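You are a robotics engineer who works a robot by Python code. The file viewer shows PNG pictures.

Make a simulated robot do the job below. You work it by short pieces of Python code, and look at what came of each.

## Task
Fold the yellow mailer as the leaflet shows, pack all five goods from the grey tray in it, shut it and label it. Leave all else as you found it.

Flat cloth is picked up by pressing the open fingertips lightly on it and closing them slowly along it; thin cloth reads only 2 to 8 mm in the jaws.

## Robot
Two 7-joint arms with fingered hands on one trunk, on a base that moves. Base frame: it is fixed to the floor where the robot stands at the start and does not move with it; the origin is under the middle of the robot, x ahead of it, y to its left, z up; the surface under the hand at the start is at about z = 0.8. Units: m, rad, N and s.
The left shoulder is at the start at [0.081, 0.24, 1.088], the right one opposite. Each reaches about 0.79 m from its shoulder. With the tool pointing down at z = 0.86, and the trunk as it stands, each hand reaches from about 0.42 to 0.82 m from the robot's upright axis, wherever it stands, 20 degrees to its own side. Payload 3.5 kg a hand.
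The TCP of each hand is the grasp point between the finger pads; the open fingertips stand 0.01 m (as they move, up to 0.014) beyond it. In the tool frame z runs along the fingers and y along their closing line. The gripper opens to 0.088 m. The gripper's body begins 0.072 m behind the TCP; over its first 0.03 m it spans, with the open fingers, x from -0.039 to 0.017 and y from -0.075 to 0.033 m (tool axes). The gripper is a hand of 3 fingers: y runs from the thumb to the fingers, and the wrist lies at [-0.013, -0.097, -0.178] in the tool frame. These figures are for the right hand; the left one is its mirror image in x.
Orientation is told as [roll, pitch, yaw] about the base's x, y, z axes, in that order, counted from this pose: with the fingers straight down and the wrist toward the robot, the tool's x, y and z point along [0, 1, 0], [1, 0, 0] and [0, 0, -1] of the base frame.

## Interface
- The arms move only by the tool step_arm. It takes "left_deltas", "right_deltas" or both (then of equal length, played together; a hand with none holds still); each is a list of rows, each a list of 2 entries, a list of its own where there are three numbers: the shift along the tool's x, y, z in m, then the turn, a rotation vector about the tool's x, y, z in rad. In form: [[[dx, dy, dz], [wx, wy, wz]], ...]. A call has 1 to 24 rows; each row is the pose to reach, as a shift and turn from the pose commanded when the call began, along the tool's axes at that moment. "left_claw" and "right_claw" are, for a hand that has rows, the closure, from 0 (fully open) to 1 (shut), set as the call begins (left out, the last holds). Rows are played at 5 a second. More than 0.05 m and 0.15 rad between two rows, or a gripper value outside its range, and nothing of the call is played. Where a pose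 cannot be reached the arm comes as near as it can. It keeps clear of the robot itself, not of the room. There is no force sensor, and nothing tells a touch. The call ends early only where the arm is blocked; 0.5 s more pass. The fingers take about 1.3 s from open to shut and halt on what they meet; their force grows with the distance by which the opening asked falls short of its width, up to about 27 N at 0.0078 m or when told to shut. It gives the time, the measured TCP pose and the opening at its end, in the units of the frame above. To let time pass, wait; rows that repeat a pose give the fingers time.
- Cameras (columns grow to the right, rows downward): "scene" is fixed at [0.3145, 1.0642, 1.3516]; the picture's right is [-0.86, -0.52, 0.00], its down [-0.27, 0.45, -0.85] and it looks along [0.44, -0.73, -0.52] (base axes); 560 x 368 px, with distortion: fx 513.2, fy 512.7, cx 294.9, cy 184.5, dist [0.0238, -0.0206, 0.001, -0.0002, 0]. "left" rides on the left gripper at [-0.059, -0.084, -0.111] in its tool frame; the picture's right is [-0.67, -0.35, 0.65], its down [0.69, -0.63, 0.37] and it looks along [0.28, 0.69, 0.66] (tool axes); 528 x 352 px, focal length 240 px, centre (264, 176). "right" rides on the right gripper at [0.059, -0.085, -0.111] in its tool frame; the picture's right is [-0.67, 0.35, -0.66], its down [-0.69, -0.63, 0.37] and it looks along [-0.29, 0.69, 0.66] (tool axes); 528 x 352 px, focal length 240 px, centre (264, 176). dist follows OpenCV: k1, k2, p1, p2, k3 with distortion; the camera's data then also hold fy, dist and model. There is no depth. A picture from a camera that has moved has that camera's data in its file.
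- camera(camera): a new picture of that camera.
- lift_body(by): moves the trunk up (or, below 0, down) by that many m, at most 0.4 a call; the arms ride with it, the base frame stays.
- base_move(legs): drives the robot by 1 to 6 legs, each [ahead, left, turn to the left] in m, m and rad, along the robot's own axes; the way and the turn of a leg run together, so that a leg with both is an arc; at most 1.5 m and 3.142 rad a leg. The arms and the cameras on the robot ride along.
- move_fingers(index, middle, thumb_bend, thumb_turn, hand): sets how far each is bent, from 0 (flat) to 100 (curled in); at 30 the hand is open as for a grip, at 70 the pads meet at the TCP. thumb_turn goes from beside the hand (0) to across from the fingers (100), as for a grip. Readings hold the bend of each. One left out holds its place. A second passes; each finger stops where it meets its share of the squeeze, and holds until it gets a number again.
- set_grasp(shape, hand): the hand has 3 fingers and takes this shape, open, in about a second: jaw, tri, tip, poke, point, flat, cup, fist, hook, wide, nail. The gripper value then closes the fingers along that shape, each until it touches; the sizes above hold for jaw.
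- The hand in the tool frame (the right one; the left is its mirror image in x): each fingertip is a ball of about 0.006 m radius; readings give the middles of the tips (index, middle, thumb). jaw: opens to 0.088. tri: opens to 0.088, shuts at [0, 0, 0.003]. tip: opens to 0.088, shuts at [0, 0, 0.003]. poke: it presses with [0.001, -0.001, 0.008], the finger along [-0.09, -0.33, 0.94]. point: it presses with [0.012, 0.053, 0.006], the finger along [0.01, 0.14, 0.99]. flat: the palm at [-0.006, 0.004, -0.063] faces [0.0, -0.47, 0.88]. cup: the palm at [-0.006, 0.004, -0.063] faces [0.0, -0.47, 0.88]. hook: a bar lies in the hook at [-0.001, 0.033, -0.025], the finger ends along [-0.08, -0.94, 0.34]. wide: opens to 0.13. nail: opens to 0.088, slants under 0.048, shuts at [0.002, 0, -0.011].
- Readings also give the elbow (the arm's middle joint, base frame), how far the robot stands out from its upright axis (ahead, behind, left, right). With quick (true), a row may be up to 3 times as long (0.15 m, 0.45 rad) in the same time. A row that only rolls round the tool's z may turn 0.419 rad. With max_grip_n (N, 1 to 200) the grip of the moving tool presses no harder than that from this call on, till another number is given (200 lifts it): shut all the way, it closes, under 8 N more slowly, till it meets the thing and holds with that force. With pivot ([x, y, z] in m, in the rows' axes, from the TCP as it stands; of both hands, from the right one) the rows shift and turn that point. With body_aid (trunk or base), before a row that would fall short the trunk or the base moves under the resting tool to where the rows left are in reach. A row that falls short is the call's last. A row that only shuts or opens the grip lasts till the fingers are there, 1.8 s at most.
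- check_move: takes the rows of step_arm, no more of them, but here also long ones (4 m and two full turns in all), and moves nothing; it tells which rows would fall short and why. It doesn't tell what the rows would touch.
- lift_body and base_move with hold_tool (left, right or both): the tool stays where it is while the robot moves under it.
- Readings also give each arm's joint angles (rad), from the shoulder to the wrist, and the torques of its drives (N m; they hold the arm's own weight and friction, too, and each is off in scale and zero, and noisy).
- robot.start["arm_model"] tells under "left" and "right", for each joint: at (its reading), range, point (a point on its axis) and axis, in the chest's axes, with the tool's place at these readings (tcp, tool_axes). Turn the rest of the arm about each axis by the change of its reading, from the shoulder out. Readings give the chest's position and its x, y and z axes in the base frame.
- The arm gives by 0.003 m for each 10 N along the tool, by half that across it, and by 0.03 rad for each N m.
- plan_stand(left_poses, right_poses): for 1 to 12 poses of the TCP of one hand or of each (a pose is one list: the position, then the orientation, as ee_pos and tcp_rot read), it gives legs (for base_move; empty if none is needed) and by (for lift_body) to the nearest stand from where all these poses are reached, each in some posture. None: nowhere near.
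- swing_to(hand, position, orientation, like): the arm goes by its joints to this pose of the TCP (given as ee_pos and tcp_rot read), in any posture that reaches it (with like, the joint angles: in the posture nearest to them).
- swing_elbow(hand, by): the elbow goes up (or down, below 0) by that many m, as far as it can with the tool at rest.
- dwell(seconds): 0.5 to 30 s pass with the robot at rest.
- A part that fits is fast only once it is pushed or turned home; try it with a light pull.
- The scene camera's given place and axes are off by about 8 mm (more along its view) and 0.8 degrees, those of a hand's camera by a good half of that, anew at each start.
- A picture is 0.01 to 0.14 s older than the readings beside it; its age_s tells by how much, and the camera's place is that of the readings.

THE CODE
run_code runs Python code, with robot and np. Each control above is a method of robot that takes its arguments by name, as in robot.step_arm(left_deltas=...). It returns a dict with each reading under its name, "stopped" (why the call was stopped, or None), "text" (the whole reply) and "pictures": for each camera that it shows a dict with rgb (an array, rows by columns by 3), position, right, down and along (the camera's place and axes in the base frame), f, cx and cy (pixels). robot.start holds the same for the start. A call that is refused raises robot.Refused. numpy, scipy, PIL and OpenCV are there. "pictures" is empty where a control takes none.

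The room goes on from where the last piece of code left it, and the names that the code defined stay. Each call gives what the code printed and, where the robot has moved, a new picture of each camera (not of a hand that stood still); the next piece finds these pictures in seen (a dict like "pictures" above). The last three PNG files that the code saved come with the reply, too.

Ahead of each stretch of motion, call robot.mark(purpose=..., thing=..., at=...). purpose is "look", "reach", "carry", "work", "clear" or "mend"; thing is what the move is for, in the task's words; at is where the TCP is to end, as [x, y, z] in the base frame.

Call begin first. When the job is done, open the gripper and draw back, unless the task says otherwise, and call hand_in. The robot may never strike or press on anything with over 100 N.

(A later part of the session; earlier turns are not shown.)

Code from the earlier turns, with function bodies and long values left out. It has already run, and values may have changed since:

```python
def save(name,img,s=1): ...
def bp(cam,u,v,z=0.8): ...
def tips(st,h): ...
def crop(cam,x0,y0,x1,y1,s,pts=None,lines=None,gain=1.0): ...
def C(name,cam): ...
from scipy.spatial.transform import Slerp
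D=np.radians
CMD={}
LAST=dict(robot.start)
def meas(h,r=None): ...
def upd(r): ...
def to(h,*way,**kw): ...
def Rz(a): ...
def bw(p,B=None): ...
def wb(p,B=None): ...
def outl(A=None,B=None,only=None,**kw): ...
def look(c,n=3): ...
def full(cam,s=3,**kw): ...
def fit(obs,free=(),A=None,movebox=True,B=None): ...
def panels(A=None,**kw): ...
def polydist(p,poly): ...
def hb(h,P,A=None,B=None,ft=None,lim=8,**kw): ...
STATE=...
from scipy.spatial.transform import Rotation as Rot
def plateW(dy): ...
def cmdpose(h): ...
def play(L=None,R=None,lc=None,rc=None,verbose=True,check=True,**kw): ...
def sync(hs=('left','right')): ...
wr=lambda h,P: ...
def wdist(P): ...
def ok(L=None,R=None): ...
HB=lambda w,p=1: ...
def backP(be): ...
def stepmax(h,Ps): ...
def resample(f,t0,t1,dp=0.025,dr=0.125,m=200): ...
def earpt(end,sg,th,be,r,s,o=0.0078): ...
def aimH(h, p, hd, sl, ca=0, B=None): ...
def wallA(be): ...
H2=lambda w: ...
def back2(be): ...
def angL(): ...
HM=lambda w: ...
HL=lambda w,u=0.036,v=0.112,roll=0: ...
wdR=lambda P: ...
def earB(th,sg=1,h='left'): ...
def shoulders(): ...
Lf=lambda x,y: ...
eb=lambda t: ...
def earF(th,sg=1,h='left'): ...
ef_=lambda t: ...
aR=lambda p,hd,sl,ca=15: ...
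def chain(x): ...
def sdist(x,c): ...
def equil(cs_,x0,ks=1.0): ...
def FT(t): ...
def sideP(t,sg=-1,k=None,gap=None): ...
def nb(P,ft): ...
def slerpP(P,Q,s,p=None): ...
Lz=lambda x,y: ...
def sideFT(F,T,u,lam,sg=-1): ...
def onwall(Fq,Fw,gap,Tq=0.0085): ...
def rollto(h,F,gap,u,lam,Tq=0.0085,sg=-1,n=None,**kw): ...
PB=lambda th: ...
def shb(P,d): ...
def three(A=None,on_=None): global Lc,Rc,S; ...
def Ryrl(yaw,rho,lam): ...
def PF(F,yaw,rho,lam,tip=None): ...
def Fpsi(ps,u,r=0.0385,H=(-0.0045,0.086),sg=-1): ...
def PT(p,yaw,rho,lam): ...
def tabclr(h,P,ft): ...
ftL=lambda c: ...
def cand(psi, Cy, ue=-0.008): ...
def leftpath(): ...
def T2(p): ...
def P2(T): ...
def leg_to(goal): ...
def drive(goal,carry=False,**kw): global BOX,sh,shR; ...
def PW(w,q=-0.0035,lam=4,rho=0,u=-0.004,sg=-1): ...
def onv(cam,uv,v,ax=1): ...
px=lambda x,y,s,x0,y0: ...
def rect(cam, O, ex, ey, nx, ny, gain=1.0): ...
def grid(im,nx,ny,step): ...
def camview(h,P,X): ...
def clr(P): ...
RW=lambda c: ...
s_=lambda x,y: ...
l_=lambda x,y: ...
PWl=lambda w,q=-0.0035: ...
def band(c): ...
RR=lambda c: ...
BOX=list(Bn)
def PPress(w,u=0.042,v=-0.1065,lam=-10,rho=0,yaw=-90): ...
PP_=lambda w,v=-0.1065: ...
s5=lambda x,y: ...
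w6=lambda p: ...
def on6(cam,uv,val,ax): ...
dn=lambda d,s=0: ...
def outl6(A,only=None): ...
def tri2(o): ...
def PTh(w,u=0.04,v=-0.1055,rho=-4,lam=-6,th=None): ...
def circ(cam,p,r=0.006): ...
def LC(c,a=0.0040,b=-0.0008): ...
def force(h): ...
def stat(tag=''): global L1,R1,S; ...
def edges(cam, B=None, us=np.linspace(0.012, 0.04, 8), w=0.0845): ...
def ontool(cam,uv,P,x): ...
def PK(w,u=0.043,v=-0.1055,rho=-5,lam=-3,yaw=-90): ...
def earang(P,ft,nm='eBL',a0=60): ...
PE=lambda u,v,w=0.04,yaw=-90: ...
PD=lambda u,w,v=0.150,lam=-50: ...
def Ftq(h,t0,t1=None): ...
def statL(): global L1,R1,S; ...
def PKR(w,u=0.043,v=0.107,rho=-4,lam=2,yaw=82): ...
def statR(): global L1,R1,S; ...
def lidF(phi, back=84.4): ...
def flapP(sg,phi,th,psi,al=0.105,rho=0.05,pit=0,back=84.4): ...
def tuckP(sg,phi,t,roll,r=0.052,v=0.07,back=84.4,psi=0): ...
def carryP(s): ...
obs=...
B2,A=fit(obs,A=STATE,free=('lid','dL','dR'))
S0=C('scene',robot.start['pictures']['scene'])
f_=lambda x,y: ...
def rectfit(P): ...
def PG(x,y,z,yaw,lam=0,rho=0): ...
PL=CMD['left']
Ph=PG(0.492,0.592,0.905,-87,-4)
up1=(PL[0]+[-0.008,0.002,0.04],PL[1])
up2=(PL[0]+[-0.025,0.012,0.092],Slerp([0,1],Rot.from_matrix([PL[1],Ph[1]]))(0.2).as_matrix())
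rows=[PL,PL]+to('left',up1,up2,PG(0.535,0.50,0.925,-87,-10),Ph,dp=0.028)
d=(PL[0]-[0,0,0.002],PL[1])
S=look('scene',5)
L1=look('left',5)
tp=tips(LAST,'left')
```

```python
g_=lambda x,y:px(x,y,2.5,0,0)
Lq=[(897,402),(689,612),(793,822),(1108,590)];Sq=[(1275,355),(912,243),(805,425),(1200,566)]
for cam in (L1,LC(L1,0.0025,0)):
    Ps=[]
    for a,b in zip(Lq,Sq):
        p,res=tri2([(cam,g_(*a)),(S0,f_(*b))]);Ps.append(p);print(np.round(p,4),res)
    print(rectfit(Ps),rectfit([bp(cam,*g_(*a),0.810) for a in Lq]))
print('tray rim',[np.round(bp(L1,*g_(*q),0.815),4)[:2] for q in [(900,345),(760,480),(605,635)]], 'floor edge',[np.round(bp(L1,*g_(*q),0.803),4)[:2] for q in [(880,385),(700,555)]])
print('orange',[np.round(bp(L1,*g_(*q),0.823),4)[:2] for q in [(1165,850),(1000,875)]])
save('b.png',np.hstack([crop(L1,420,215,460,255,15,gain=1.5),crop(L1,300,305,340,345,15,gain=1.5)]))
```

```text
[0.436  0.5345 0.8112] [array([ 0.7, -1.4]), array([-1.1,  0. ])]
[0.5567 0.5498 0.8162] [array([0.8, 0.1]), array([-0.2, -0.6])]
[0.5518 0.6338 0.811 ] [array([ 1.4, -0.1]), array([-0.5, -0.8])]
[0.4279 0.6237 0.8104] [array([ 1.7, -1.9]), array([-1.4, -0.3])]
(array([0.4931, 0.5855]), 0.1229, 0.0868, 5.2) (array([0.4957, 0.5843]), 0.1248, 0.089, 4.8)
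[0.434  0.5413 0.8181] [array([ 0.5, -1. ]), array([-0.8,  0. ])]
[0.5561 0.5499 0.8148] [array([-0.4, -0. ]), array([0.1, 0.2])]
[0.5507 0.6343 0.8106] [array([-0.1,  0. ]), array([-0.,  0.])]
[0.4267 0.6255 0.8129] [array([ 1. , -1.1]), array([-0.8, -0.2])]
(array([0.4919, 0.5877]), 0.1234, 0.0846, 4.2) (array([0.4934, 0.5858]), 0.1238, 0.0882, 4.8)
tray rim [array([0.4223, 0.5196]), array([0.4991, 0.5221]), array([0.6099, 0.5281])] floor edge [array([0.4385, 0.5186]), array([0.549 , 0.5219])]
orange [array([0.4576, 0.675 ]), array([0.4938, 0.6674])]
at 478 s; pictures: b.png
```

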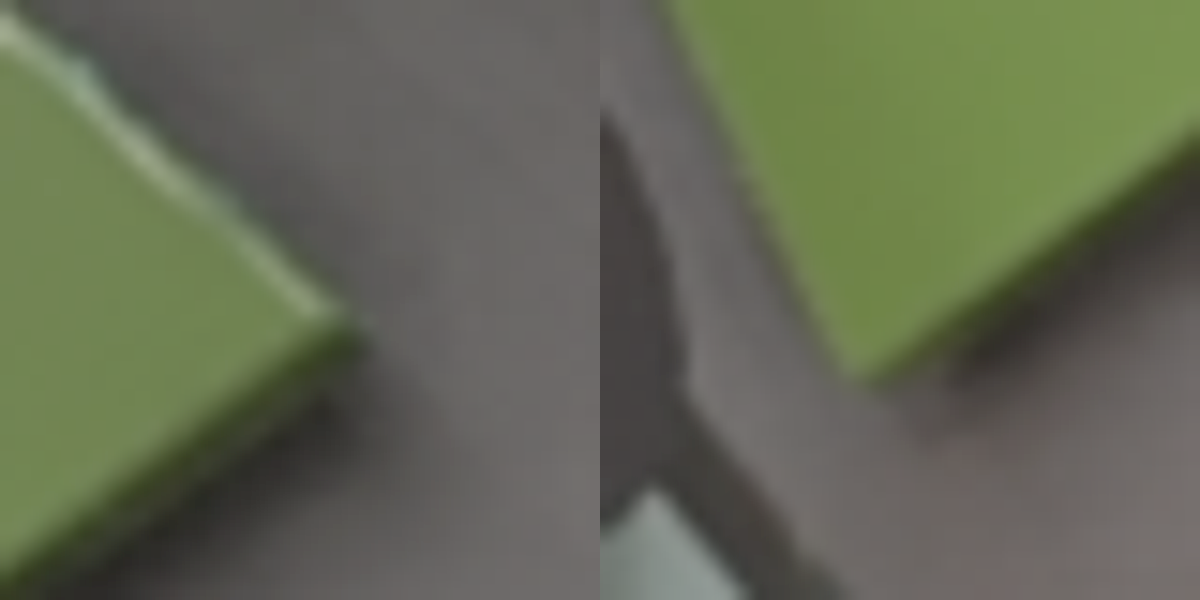

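```python
G=dict(x=0.4935,y=0.5865,yaw=4.9)
Pg=lambda z,G=G,lam=-5,dy=0:PG(G['x'],G['y']+dy,z,G['yaw']-90,lam)
play(L=to('left',Pg(0.86),Pg(0.832),dp=0.015)+[Pg(0.832)],lc=0.235,max_grip_n=8)
tp=tips(LAST,'left');print(LAST['left_fingertips'],np.round(tp,4));TL0=list(LAST['left_joint torques'])
S=look('scene');L1=look('left')
def rectl(G,l,w,z): return [np.array([[G['x'],G['y'],z]+Rz(D(G['yaw']))@[a*l/2,b*w/2,0] for a,b in ((1,1),(1,-1),(-1,-1),(-1,1),(1,1))])]
save('b.png',crop(LC(L1,0.0025,0),130,100,480,352,3.6,gain=1.4,lines=[circ(L1,p) for p in tp]+[circ(L1,np.array([p[0],p[1],0.81])) for p in tp]+rectl(dict(G,y=0.5855),0.124,0.088,0.812)))
```

```text
left p [0.4927 0.5868 0.8329] err mm [-0.8  0.3  0.9] rot [0.008 0.006 0.002] gap 0.099 bend [28.0, 27.0, 12.0, 98.0] tq [6.57, 9.3, 6.03, 1.87, 0.29, 0.26, 0.15]
[[-0.0052, 0.0548, 0.0003], [0.0091, 0.0546, -0.0001], [0.0005, -0.0562, -0.0024]] [[0.4924 0.5318 0.8317]
 [0.5065 0.5332 0.8333]
 [0.4881 0.6428 0.8358]]
at 480 s; pictures: scene, left, b.png
```

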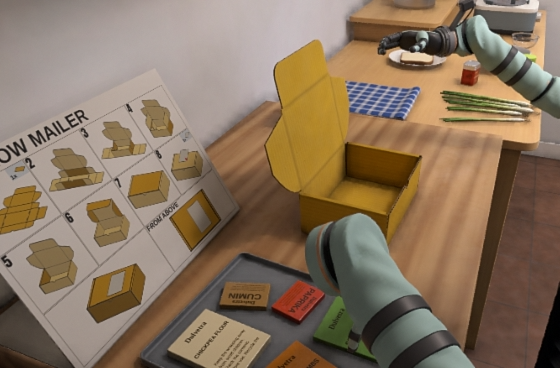

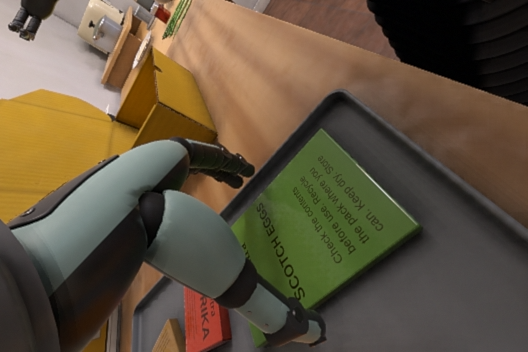

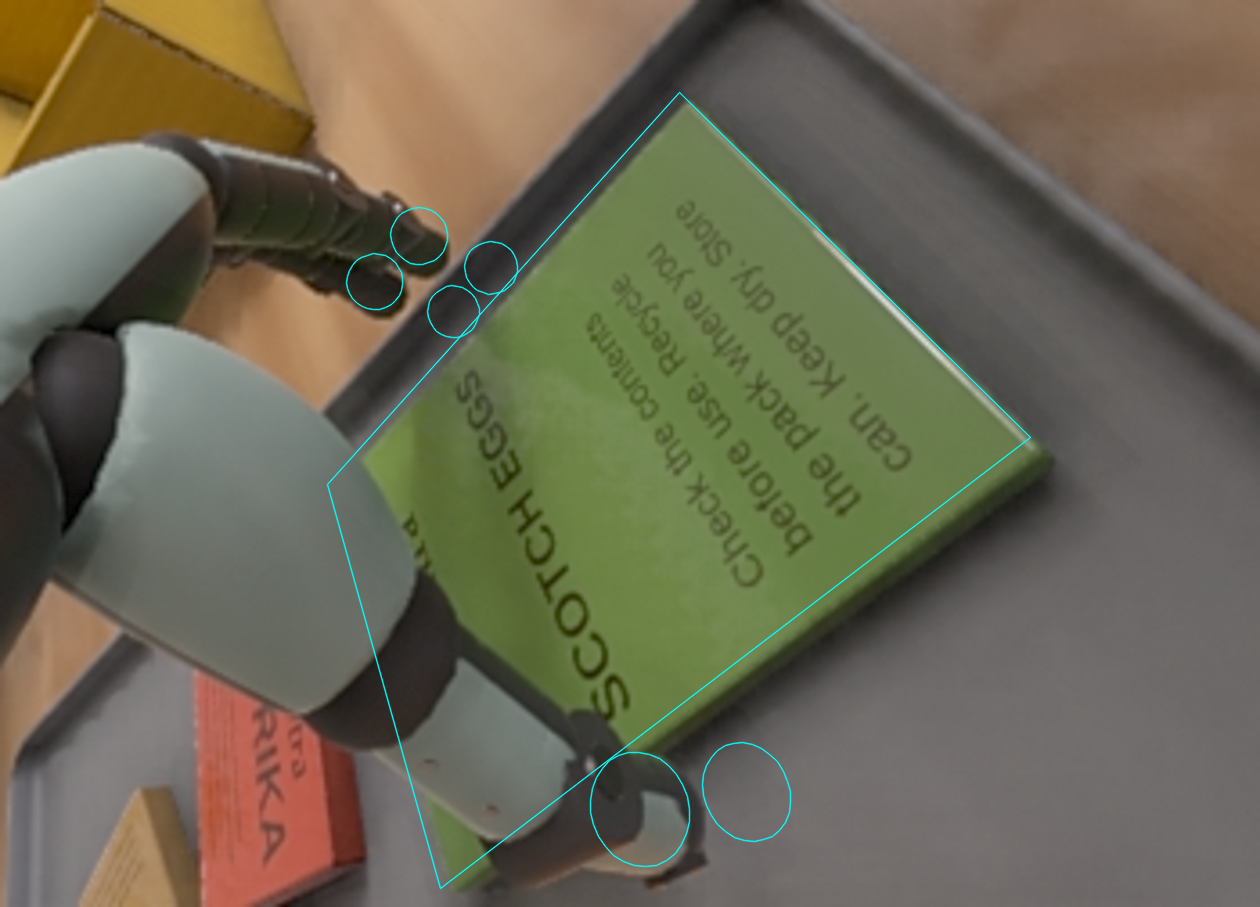

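```python
Pg=lambda z,G=G,lam=-1,rho=1.6:PG(G['x'],G['y'],z,G['yaw']-90,lam,rho)
play(L=[Pg(z) for z in (0.822,0.814,0.8095,0.808)])
print(np.round(tips(LAST,'left'),4),Ftq('left',TL0))
play(L=[Pg(0.808)],lc=1.0,max_grip_n=8)
print(np.round(tips(LAST,'left'),4),Ftq('left',TL0))
L1=look('left');S=look('scene',5)
save('b.png',crop(L1,130,100,480,352,3.6,gain=1.4))
save('a.png',crop(S,260,30,440,260,5,gain=1.3,lines=outl(STATE,only=['base','sL','sR','front','back'])))
```

```text
left p [0.4925 0.5868 0.809 ] err mm [-1.   0.3  1. ] rot [ 0.008 -0.002  0.004] gap 0.0981 bend [27.0, 26.0, 14.0, 97.0] tq [5.78, 9.28, 5.84, 1.89, 0.14, 0.15, 0.17]
[[0.4929 0.5319 0.8113]
 [0.5063 0.5319 0.8114]
 [0.4879 0.6429 0.8103]] (array([ 0.6, -0.4,  0.8]), array([-0.31, -0.07,  0.12,  0.15, -0.08,  0.05,  0.01]))
  left p [0.4928 0.5872 0.8116] err mm [-0.7  0.7  3.6] rot [ 0.001 -0.004  0.002] gap 0.0893 bend [29.0, 30.0, 24.0, 97.0] tq [4.03, 8.27, 4.84, 0.91, -0.25, -0.27, 0.06]
[[0.4921 0.536  0.8117]
 [0.5064 0.537  0.8117]
 [0.4881 0.6401 0.8106]] (array([-0.1, -0.3,  5.9]), array([-0.62, -0.69,  0.42, -0.06,  0.03, -0.02, -0.04]))
at 482 s; pictures: scene, left, b.png, a.png
```

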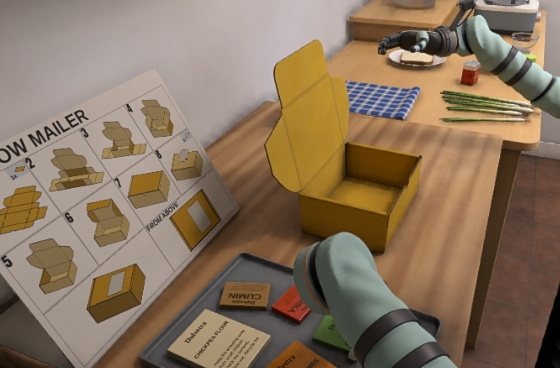

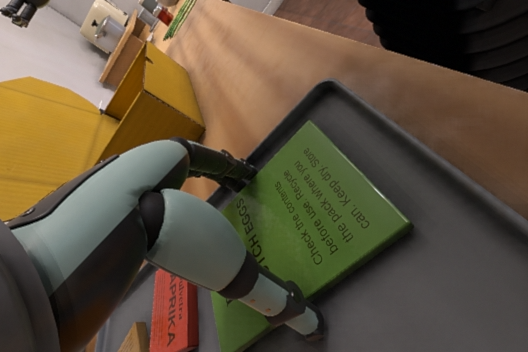

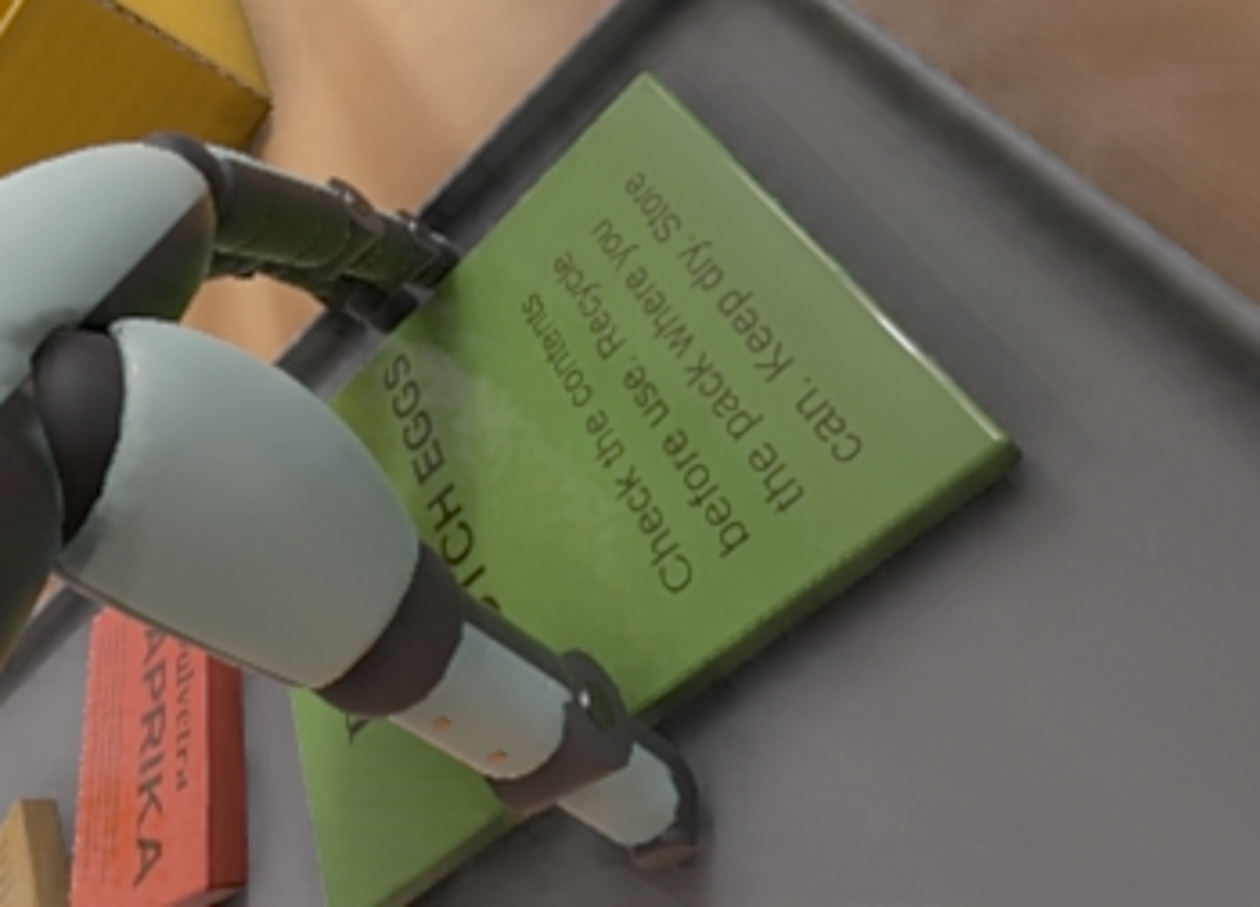

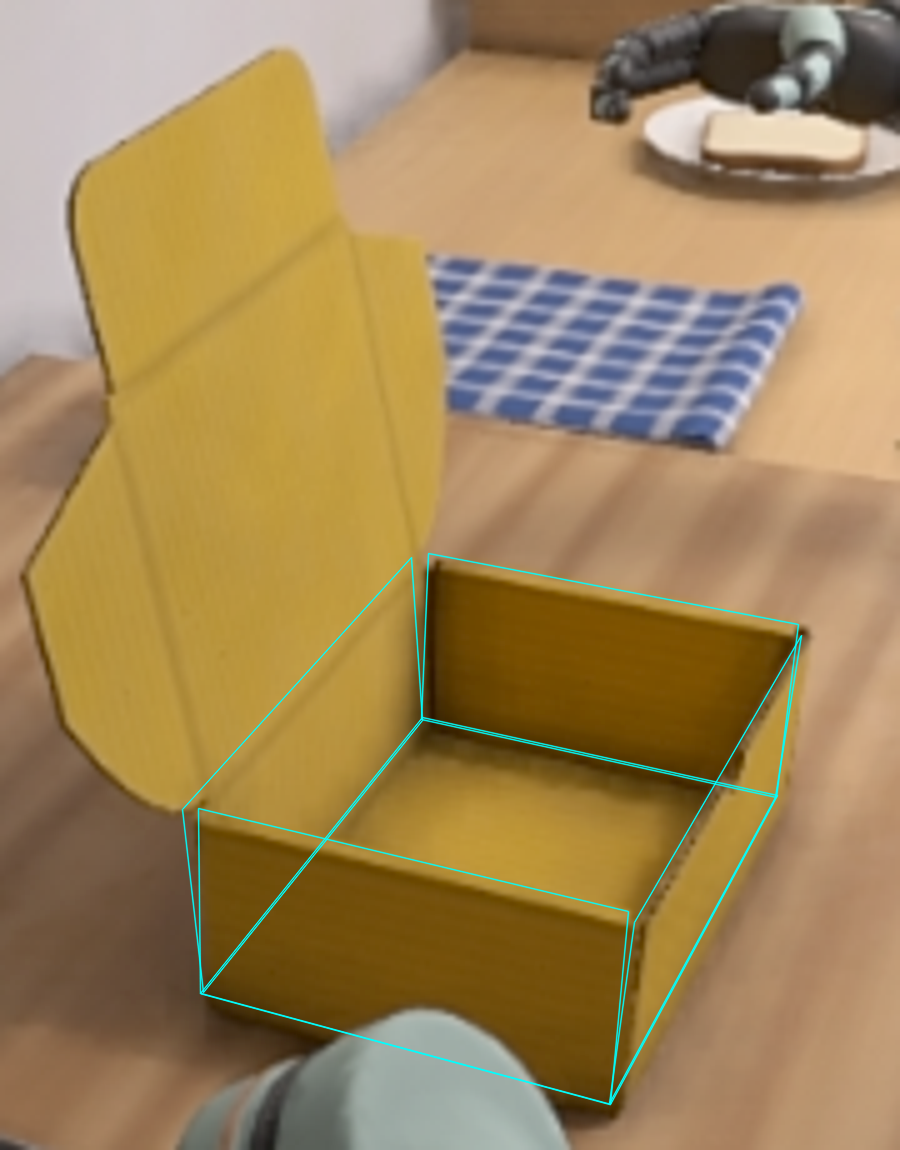

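```python
f2=lambda x,y:px(x,y,5,260,30)
obs=[(S,'cBL',f2(206,1000)),(S,'cFL',f2(617,1112)),(S,'cFR',f2(783,798)),(S,('sR',2),f2(798,628)),(S,('sR',1),f2(438,560)),(S,('sL',1),f2(200,808)),(S,('sL',2),f2(632,918)),(S,('front',2),f2(808,634)),(S,('front',3),f2(645,925)),
 (S,('dL',4),f2(24,578)),(S,('dL',3),f2(62,722)),(S,('dR',4),f2(422,240)),(S,('lid',3),f2(106,398)),(S,('lid',2),f2(345,218))]
B2,A=fit(obs,A=STATE,free=('lid','dL','dR','front'));BOX[:]=B2;STATE.update({k:A[k] for k in ('lid','dL','dR','front')})
play(L=[Pg(0.8098)]*3,lc=1.0,max_grip_n=12);print(np.round(tips(LAST,'left'),4))
robot.mark(purpose='carry',thing='green pack (scotch eggs)',at=[float(a) for a in bw((0.002,0,0.009))])
play(L=[Pg(z) for z in (0.814,0.821,0.830,0.842)]);print(np.round(tips(LAST,'left'),4),Ftq('left',TL0))
L1=look('left');S=look('scene')
save('b.png',crop(L1,130,100,480,352,3.6,gain=1.4))
```

```text
box [0.6291 0.2991] 5.0 {'lid': np.float64(-6.5), 'dL': np.float64(-1.8), 'dR': np.float64(0.6), 'front': np.float64(87.4)} res [-0.3 -0.4 -0.2 -0.5 -0.2  0.1  1.  -0.1 -1.2 -0.7  0.7  0.9  0.5 -0.4  0.2  1.  -0.5  0.5 -0.  -1.3 -0.   0.7  0.   0.1 -0.   0.5 -0.  -0.7]
  left p [0.4924 0.5861 0.8115] err mm [-1.1 -0.4  1.7] rot [0.008 0.    0.002] gap 0.0899 bend [30.0, 30.0, 33.0, 97.0] tq [5.77, 8.59, 4.82, 1.74, 0.28, 0.21, 0.13]
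[[0.492  0.5356 0.8101]
 [0.5066 0.5366 0.8098]
 [0.4896 0.635  0.8078]]
  left p [0.4936 0.5865 0.843 ] err mm [0.1 0.  1. ] rot [ 0.006 -0.001  0.003] gap 0.0837 bend [30.0, 30.0, 34.0, 97.0] tq [7.04, 8.63, 6.25, 1.61, 0.32, 0.33, 0.14]
[[0.4932 0.536  0.8417]
 [0.5079 0.537  0.8414]
 [0.4907 0.6354 0.8392]] (array([-1.4,  0.9,  0.3]), array([ 0.09, -0.44,  0.1 , -0.2 ,  0.1 , -0.12,  0.02]))
at 484 s; pictures: scene, left, b.png
```

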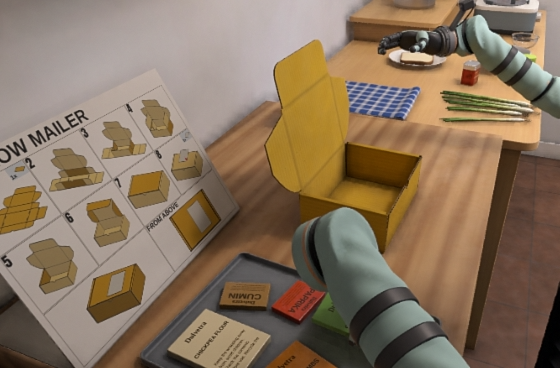

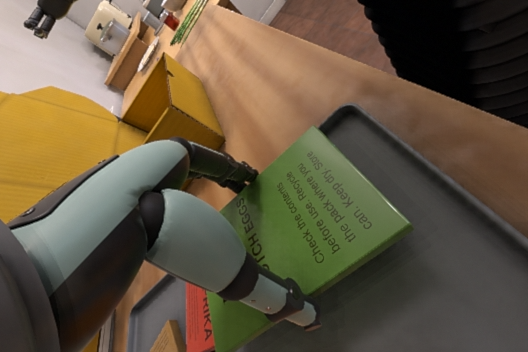

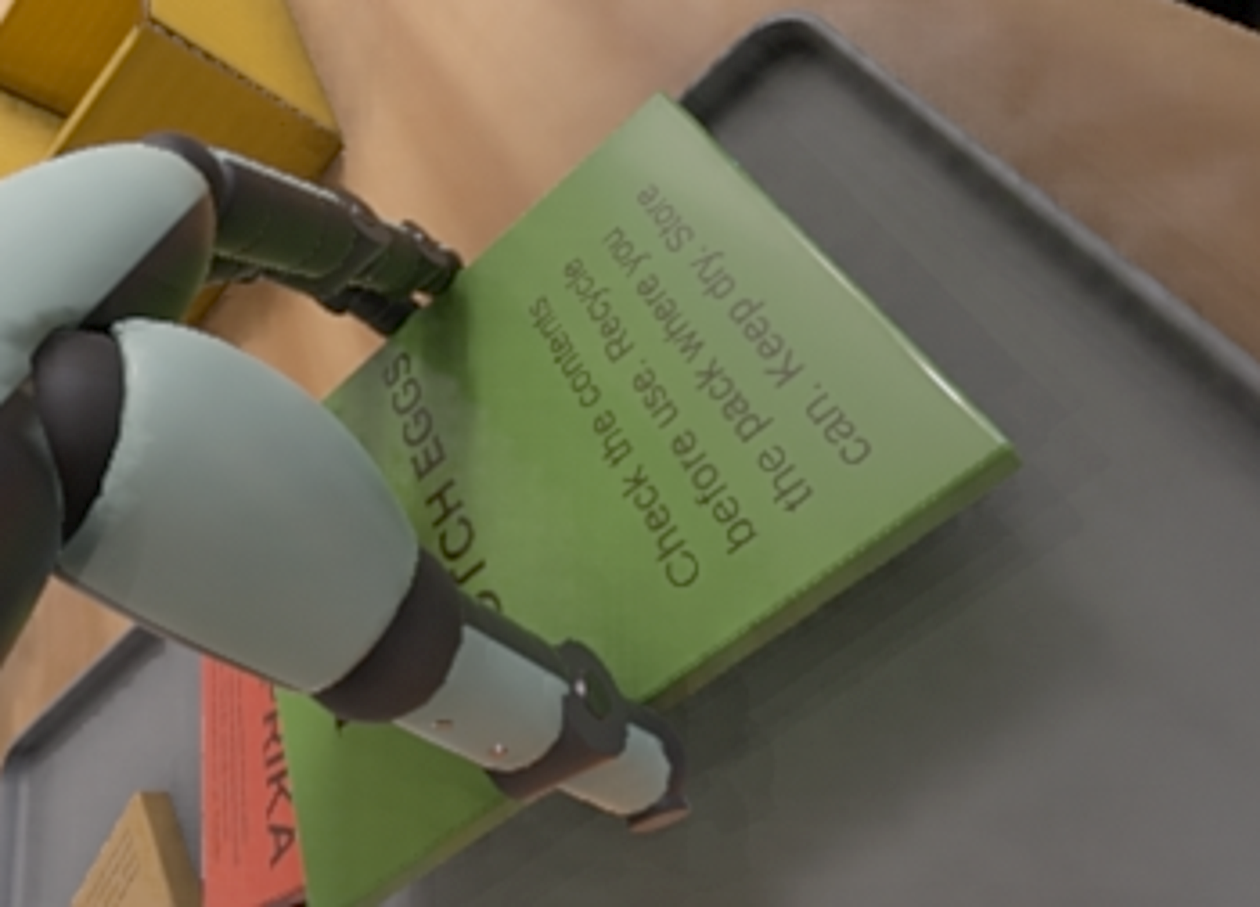

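```python
def Pb(u,v,z,lam=-1,rho=1.6,dyaw=0): return (np.r_[bw((u,v,0))[:2],z],Ryrl(np.degrees(BOX[2])-90+dyaw,rho,lam))
def packclr(P,l,w,dz=-0.010):
    pts=np.array([[a*l/2,b*w/2,0] for a in np.linspace(-1,1,7) for b in np.linspace(-1,1,7)])@np.stack([P[1][:,0],P[1][:,1],P[1][:,2]])+P[0]+[0,0,dz]
    return {k:round(polydist(wb(pts),v).min()*1e3) for k,v in panels(STATE).items() if k!='base' and polydist(wb(pts),v).min()<0.012}
def carryrows(u,v,zend,zc=0.918,dp=0.024,**kw):
    P=CMD['left'];Pe=Pb(u,v,zend,**kw);sl=Slerp([0,1],Rot.from_matrix([P[1],Pe[1]]))
    a=(P[0]+np.r_[(Pe[0]-P[0])[:2]*0.12,zc-0.03-P[0][2]],sl(0.2).as_matrix())
    b=(np.r_[bw((u-0.018,0.185,0))[:2],zc],sl(0.7).as_matrix())
    c=Pb(u-0.004,v+0.035,zc,**kw);d=Pb(u,v,zc-0.025,**kw)
    return to('left',a,b,c,d,Pb(u,v,zend+0.012,**kw),dp=dp)
rows=carryrows(0.004,0,0.811)
for P in rows: print(np.round(wb(P[0]),3),packclr(P,0.124,0.088),hb('left',P,STATE,lim=8))
print(ok(L=rows))
```

```text
[-0.108  0.288  0.057] {} {}
[-0.104  0.278  0.072] {} {}
[-0.099  0.267  0.085] {} {}
[-0.091  0.255  0.093] {} {}
[-0.077  0.243  0.1  ] {} {}
[-0.059  0.23   0.107] {} {}
[-0.04   0.216  0.113] {} {}
[-0.024  0.201  0.117] {} {}
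[-0.014  0.185  0.118] {} {}
[-0.01   0.167  0.118] {} {}
[-0.007  0.146  0.118] {} {}
[-0.005  0.123  0.118] {} {}
[-0.004  0.099  0.118] {} {}
[-0.003  0.076  0.118] {} {}
[-0.002  0.054  0.118] {} {}
[0.    0.034 0.118] {} {}
[0.002 0.013 0.109] {} {}
[0.004 0.    0.094] {} {}
[ 0.004 -0.     0.079] {} {}
[ 0.004 -0.     0.062] {} {}
[ 0.004 -0.     0.043] {} {}
[ 0.004 -0.     0.023] {'back': 12} {}
OK
at 484 s; pictures: scene
```

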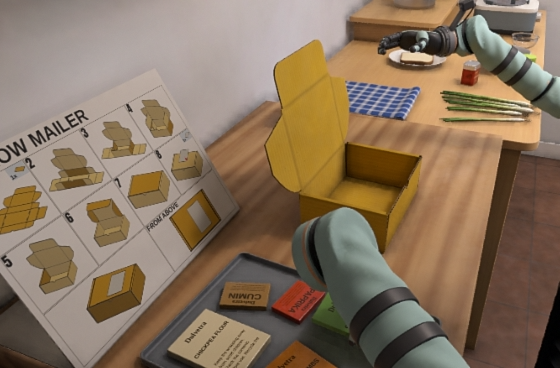

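```python
rows=carryrows(0.002,0,0.811,dp=0.028)
play(L=rows);TL0=list(LAST['left_joint torques'])
L1=look('left');S=look('scene')
save('b.png',full(L1,2.4,gain=1.4));save('a.png',crop(S,260,90,440,260,5,gain=1.3,lines=outl(STATE,only=['base'])))
```

```text
left p [0.6307 0.298  0.8218] err mm [-0.4 -1.3 -1.2] rot [ 0.006 -0.001 -0.001] gap 0.0841 bend [31.0, 30.0, 34.0, 97.0] tq [14.79, 3.54, 5.67, 3.03, 0.25, 0.34, 0.15]
at 488 s; pictures: scene, left, b.png, a.png
```

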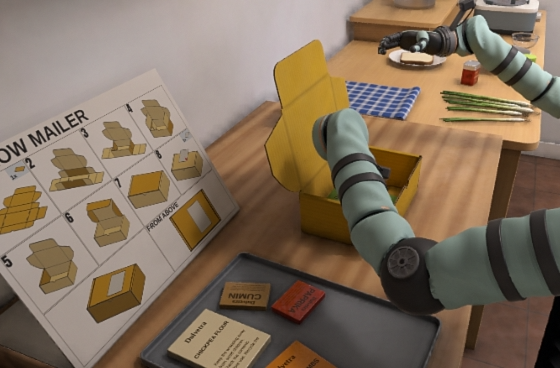

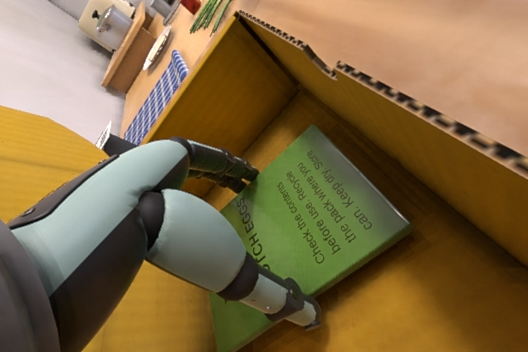

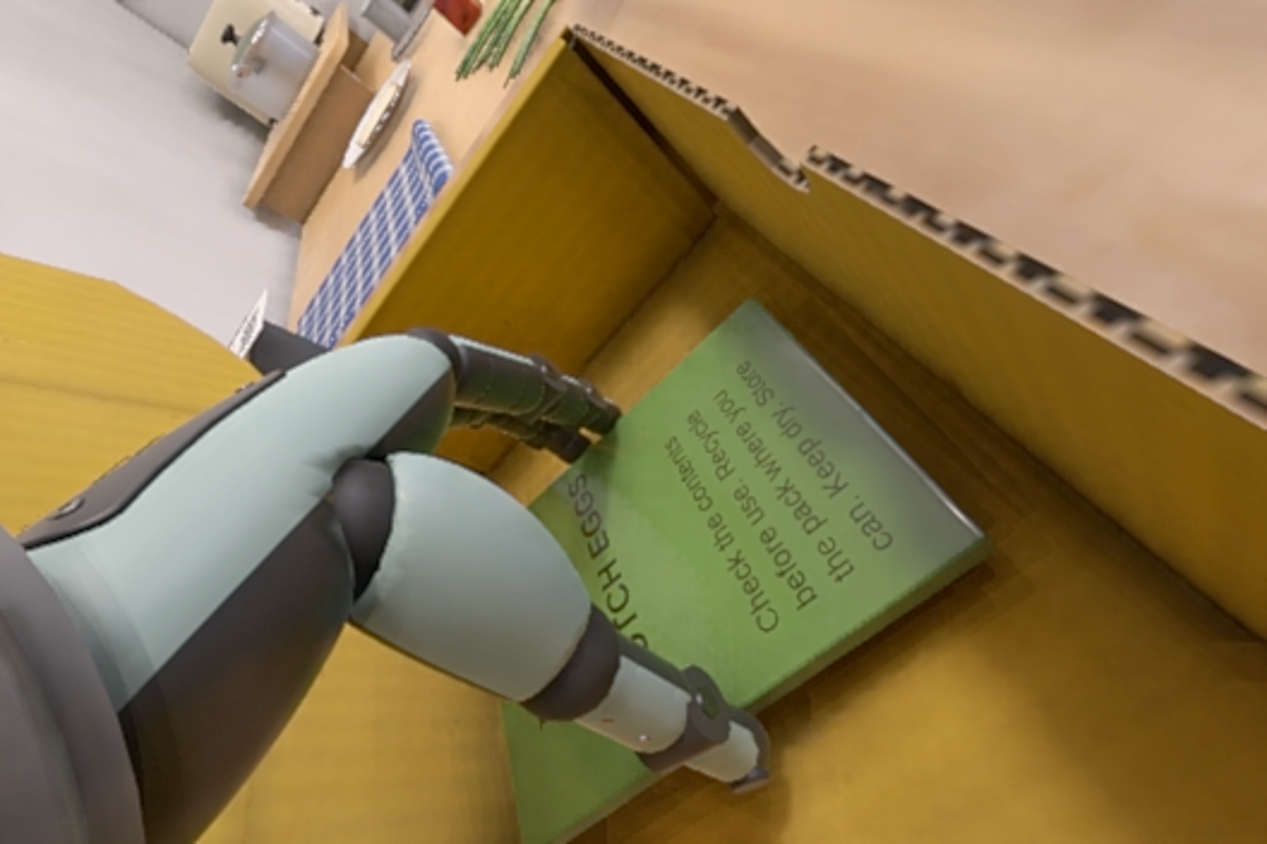

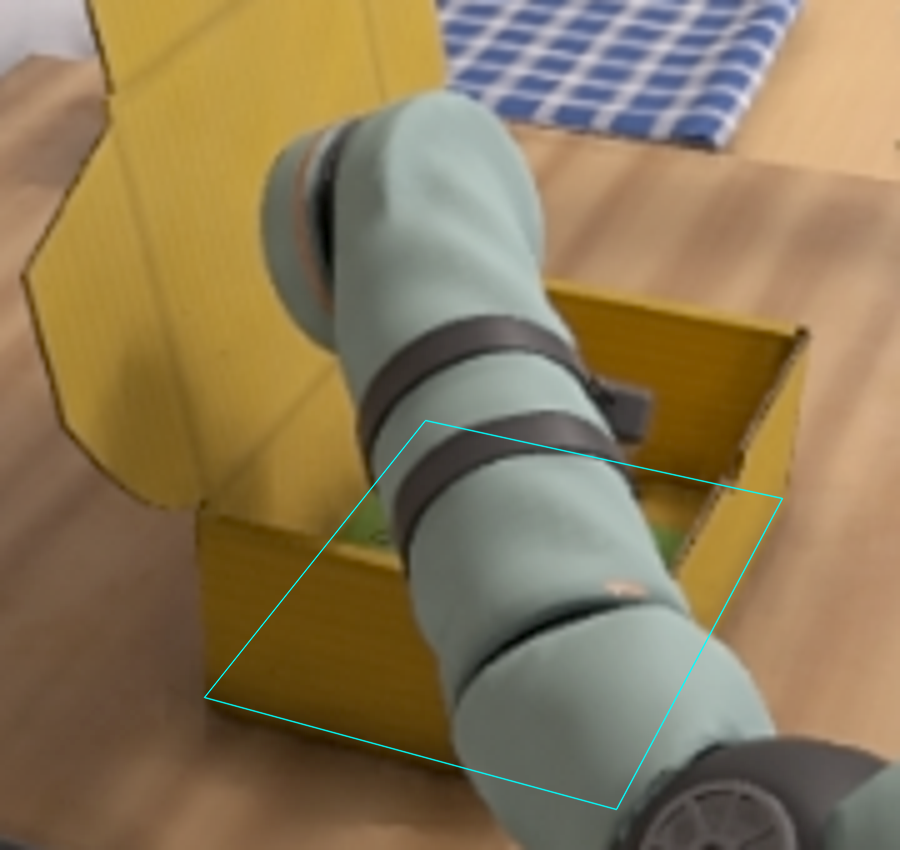

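```python
play(L=[Pb(0.003,0,z) for z in (0.817,0.8128,0.812)],verbose=False);print(meas('left')[0],Ftq('left',TL0))
print('orange far right',np.round(bp(S0,*f_(733,440),0.823),4),np.round(bp(S0,*f_(905,560),0.823),4),np.round(bp(S0,*f_(598,560),0.823),4))
def outrows(Ph,zc=0.905,dp=0.032):
    P=CMD['left'];sl=Slerp([0,1],Rot.from_matrix([P[1],Ph[1]]));q=wb(P[0])
    a=(np.r_[P[0][:2],(P[0][2]+zc)/2],P[1]);b=(np.r_[bw((q[0]-0.008,q[1]+0.025,0))[:2],zc],P[1]);c=(np.r_[bw((-0.025,0.17,0))[:2],zc+0.005],sl(0.45).as_matrix())
    return to('left',a,b,c,Ph,dp=dp)
Ph=PG(0.523,0.705,0.895,-101.5,-1,1.6)
robot.mark(purpose='reach',thing='orange pack (breadcrumbs) in the grey tray',at=[0.523,0.705,0.814])
P=CMD['left'];rows=[P,P,P]+outrows(Ph)
print([hb('left',Q,STATE,ft=[[-0.005,0.059,-0.002],[0.009,0.059,-0.002],[0,-0.059,-0.003]],lim=6) for Q in rows[3:]])
play(L=rows,lc=0.19)
L1=look('left',5);S=look('scene',5)
save('b.png',full(L1,2.5,gain=1.2));save('a.png',crop(S,130,90,460,368,3.6,gain=1.3,lines=outl(STATE,only=['base'])))
```

```text
[0.632  0.2993 0.8123] (array([-0.1,  0.8,  2.7]), array([ 0.04, -0.34,  0.19, -0.27,  0.08, -0.11,  0.01]))
orange far right [0.5611 0.6603 0.823 ] [0.4964 0.6737 0.823 ] [0.5719 0.7175 0.823 ]
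[{}, {}, {}, {}, {}, {}, {}, {}, {}, {}, {}, {}, {}, {}, {}, {}, {}, {}]
  left p [0.5216 0.7064 0.8981] err mm [-1.4  1.4  3.1] rot [ 0.001 -0.001  0.004] gap 0.1062 bend [25.0, 24.0, 0.0, 100.0] tq [8.25, 11.82, 6.29, 0.97, 0.3, 0.2, 0.15]
at 495 s; pictures: scene, left, b.png, a.png
```

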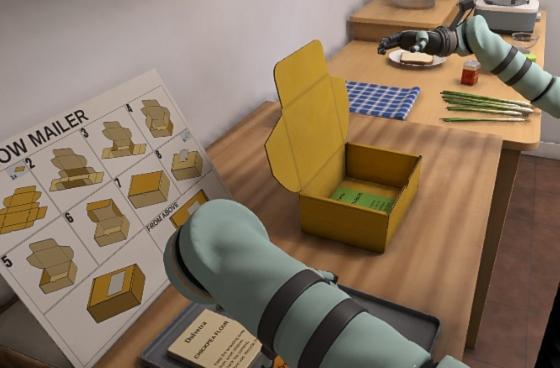

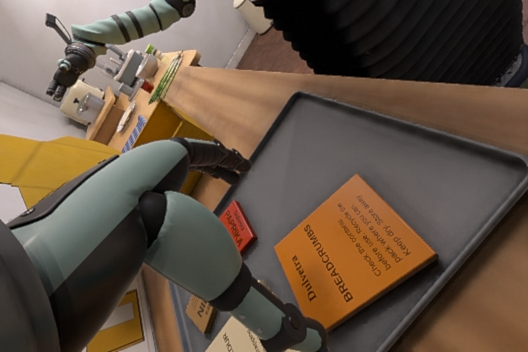

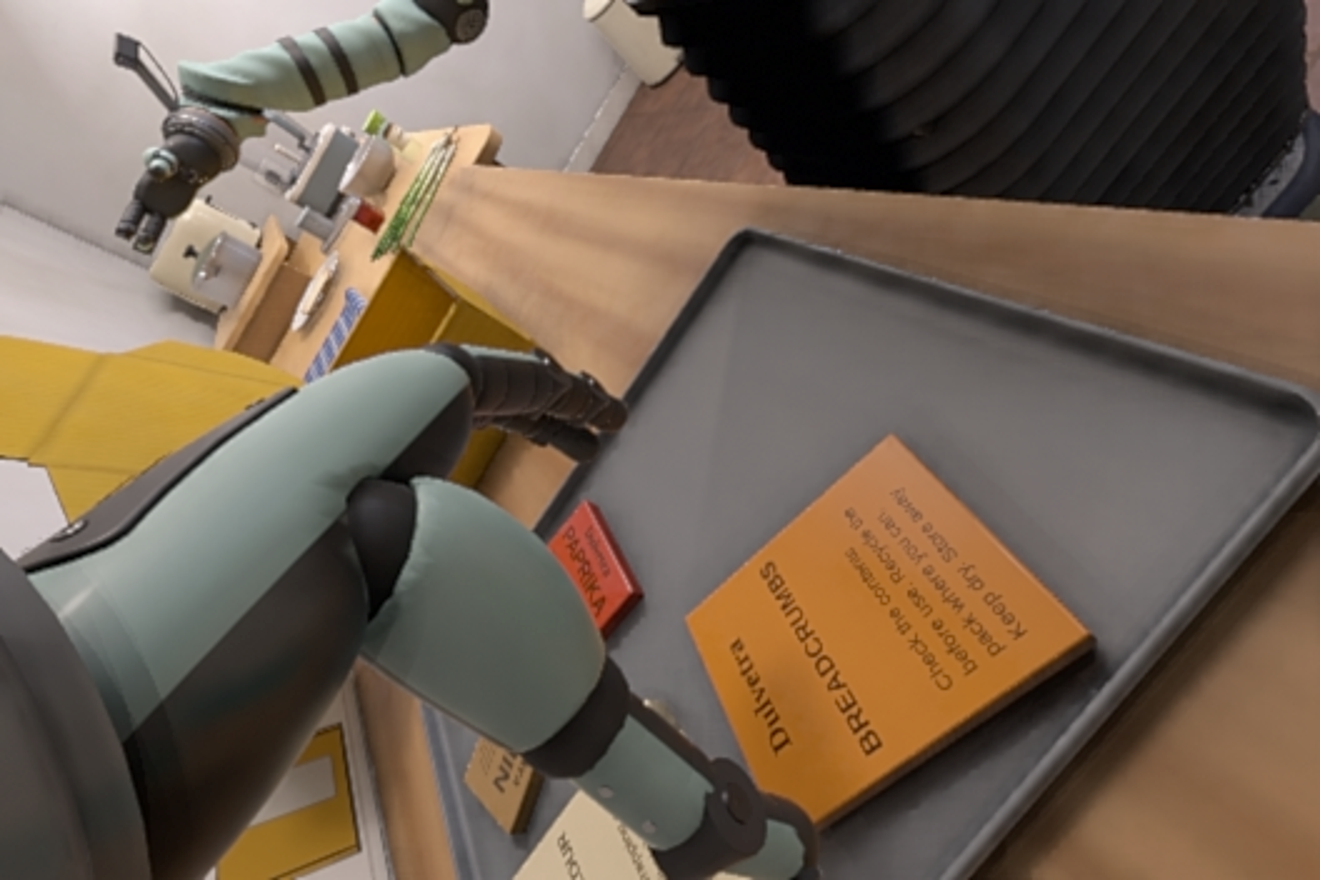

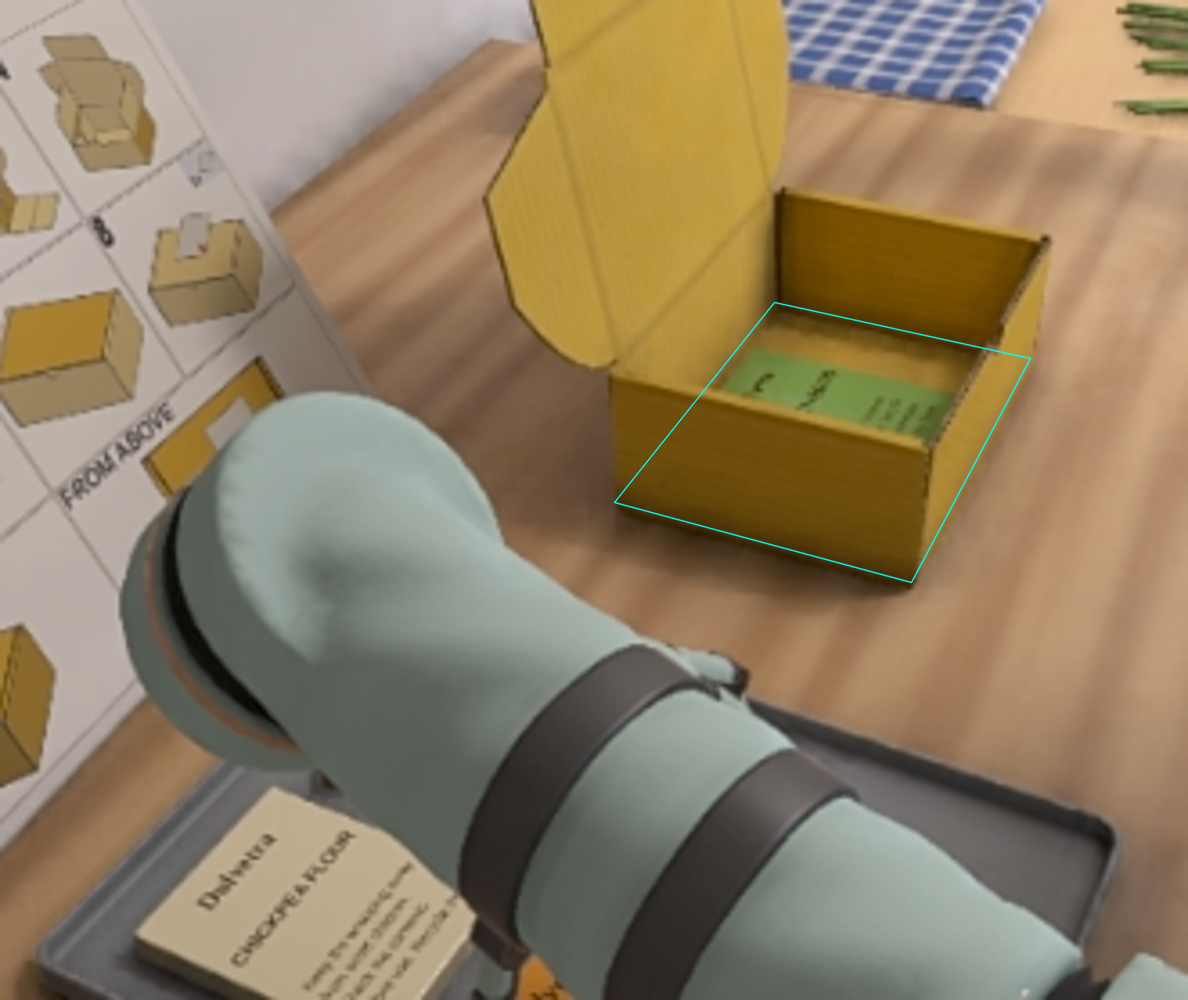

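```python
cam=LC(L1,0.0012,0)
p,res=tri2([(cam,g_(686,618)),(S0,f_(733,440))]);print(np.round(p,4),res)
for z in (0.817,0.821):
    Q=[bp(cam,*g_(*q),z) for q in [(892,434),(686,618),(1091,634)]];Q=[Q[0],Q[1],Q[1]+Q[2]-Q[0],Q[2]];print(z,rectfit(Q),np.round(Q,4)[:,:2].tolist())
print('left edge',[np.round(bp(cam,*g_(*q),0.819),4)[:2] for q in [(1088,636),(950,730),(820,822)]])
print('bottom corner',np.round(bp(cam,*g_(1097,643),0.804),4))
print('rim inner',[np.round(bp(cam,*g_(*q),0.816),4)[:2] for q in [(1290,445),(1095,700),(955,865)]])
save('b.png',crop(L1,400,220,480,300,12,gain=1.5))
```

```text
[0.5249 0.7198 0.8993] [array([ 0.1, -0.1]), array([-0.1, -0. ])]
0.817 (array([0.5188, 0.7079]), 0.107, 0.0826, -10.9) [[0.4586, 0.6775], [0.5636, 0.6572], [0.579, 0.7383], [0.474, 0.7586]]
0.821 (array([0.5179, 0.7099]), 0.1047, 0.0808, -10.9) [[0.4589, 0.6801], [0.5617, 0.6602], [0.5768, 0.7396], [0.474, 0.7595]]
left edge [array([0.4748, 0.7589]), array([0.5169, 0.7508]), array([0.5643, 0.7423])]
bottom corner [0.4748 0.7581 0.804 ]
rim inner [array([0.4117, 0.7615]), array([0.4863, 0.7681]), array([0.5412, 0.7707])]
at 495 s; pictures: b.png
```

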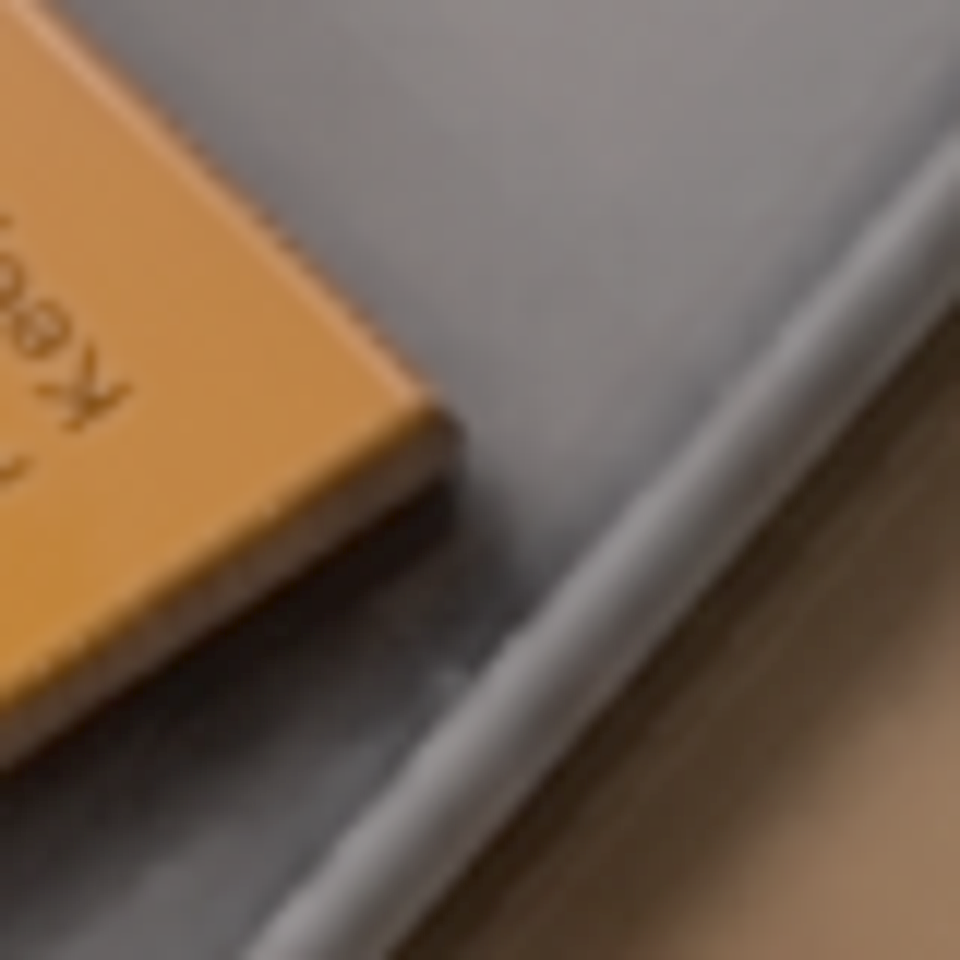

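```python
def grab(G,claw,zg,lam=-1,rho=0.8,yawoff=-90,zpre=0.838,F=12):
    global TL0
    Pg=lambda z,c=np.zeros(3):PG(G['x']+c[0],G['y']+c[1],z+c[2],G['yaw']+yawoff,lam,rho)
    play(L=to('left',Pg(zpre+0.022),Pg(zpre),dp=0.016),lc=claw,max_grip_n=F)
    c=CMD['left'][0]-meas('left')[0];TL0=list(LAST['left_joint torques'])
    tp=tips(LAST,'left');print('tips in pack frame',np.round((tp-[G['x'],G['y'],0])@Rz(D(G['yaw'])),4).tolist())
    n=3;play(L=[Pg(zpre+(zg-zpre)*s,c) for s in (0.4,0.75,0.95,1.0)])
    tp=tips(LAST,'left');print('tips in pack frame',np.round((tp-[G['x'],G['y'],0])@Rz(D(G['yaw'])),4).tolist(),Ftq('left',TL0)[0])
    return lambda z:Pg(z,c)
G=dict(x=0.5185,y=0.7078,yaw=-10.9)
Pg=grab(G,0.287,0.8138)
L1=look('left');save('b.png',crop(L1,130,100,480,352,3.6,gain=1.4))
```

```text
left p [0.518  0.7099 0.8411] err mm [-0.5  2.1  3.1] rot [0.008 0.002 0.   ] gap 0.0945 bend [29.0, 28.0, 38.0, 97.0] tq [7.83, 11.67, 6.2, 1.07, 0.38, 0.08, 0.16]
tips in pack frame [[-0.0063, -0.0496, 0.8404], [0.0088, -0.0499, 0.8391], [-0.0009, 0.0543, 0.8408]]
  left p [0.5177 0.7066 0.8126] err mm [-1.3  0.9  1.9] rot [0.008 0.002 0.   ] gap 0.0943 bend [29.0, 28.0, 38.0, 97.0] tq [7.91, 10.85, 6.17, 1.26, 0.33, 0.1, 0.1]
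tips in pack frame [[-0.0059, -0.0529, 0.8119], [0.0092, -0.0532, 0.8106], [-0.0006, 0.051, 0.8123]] [-1.   0.9  1.1]
at 497 s; pictures: scene, left, b.png
```

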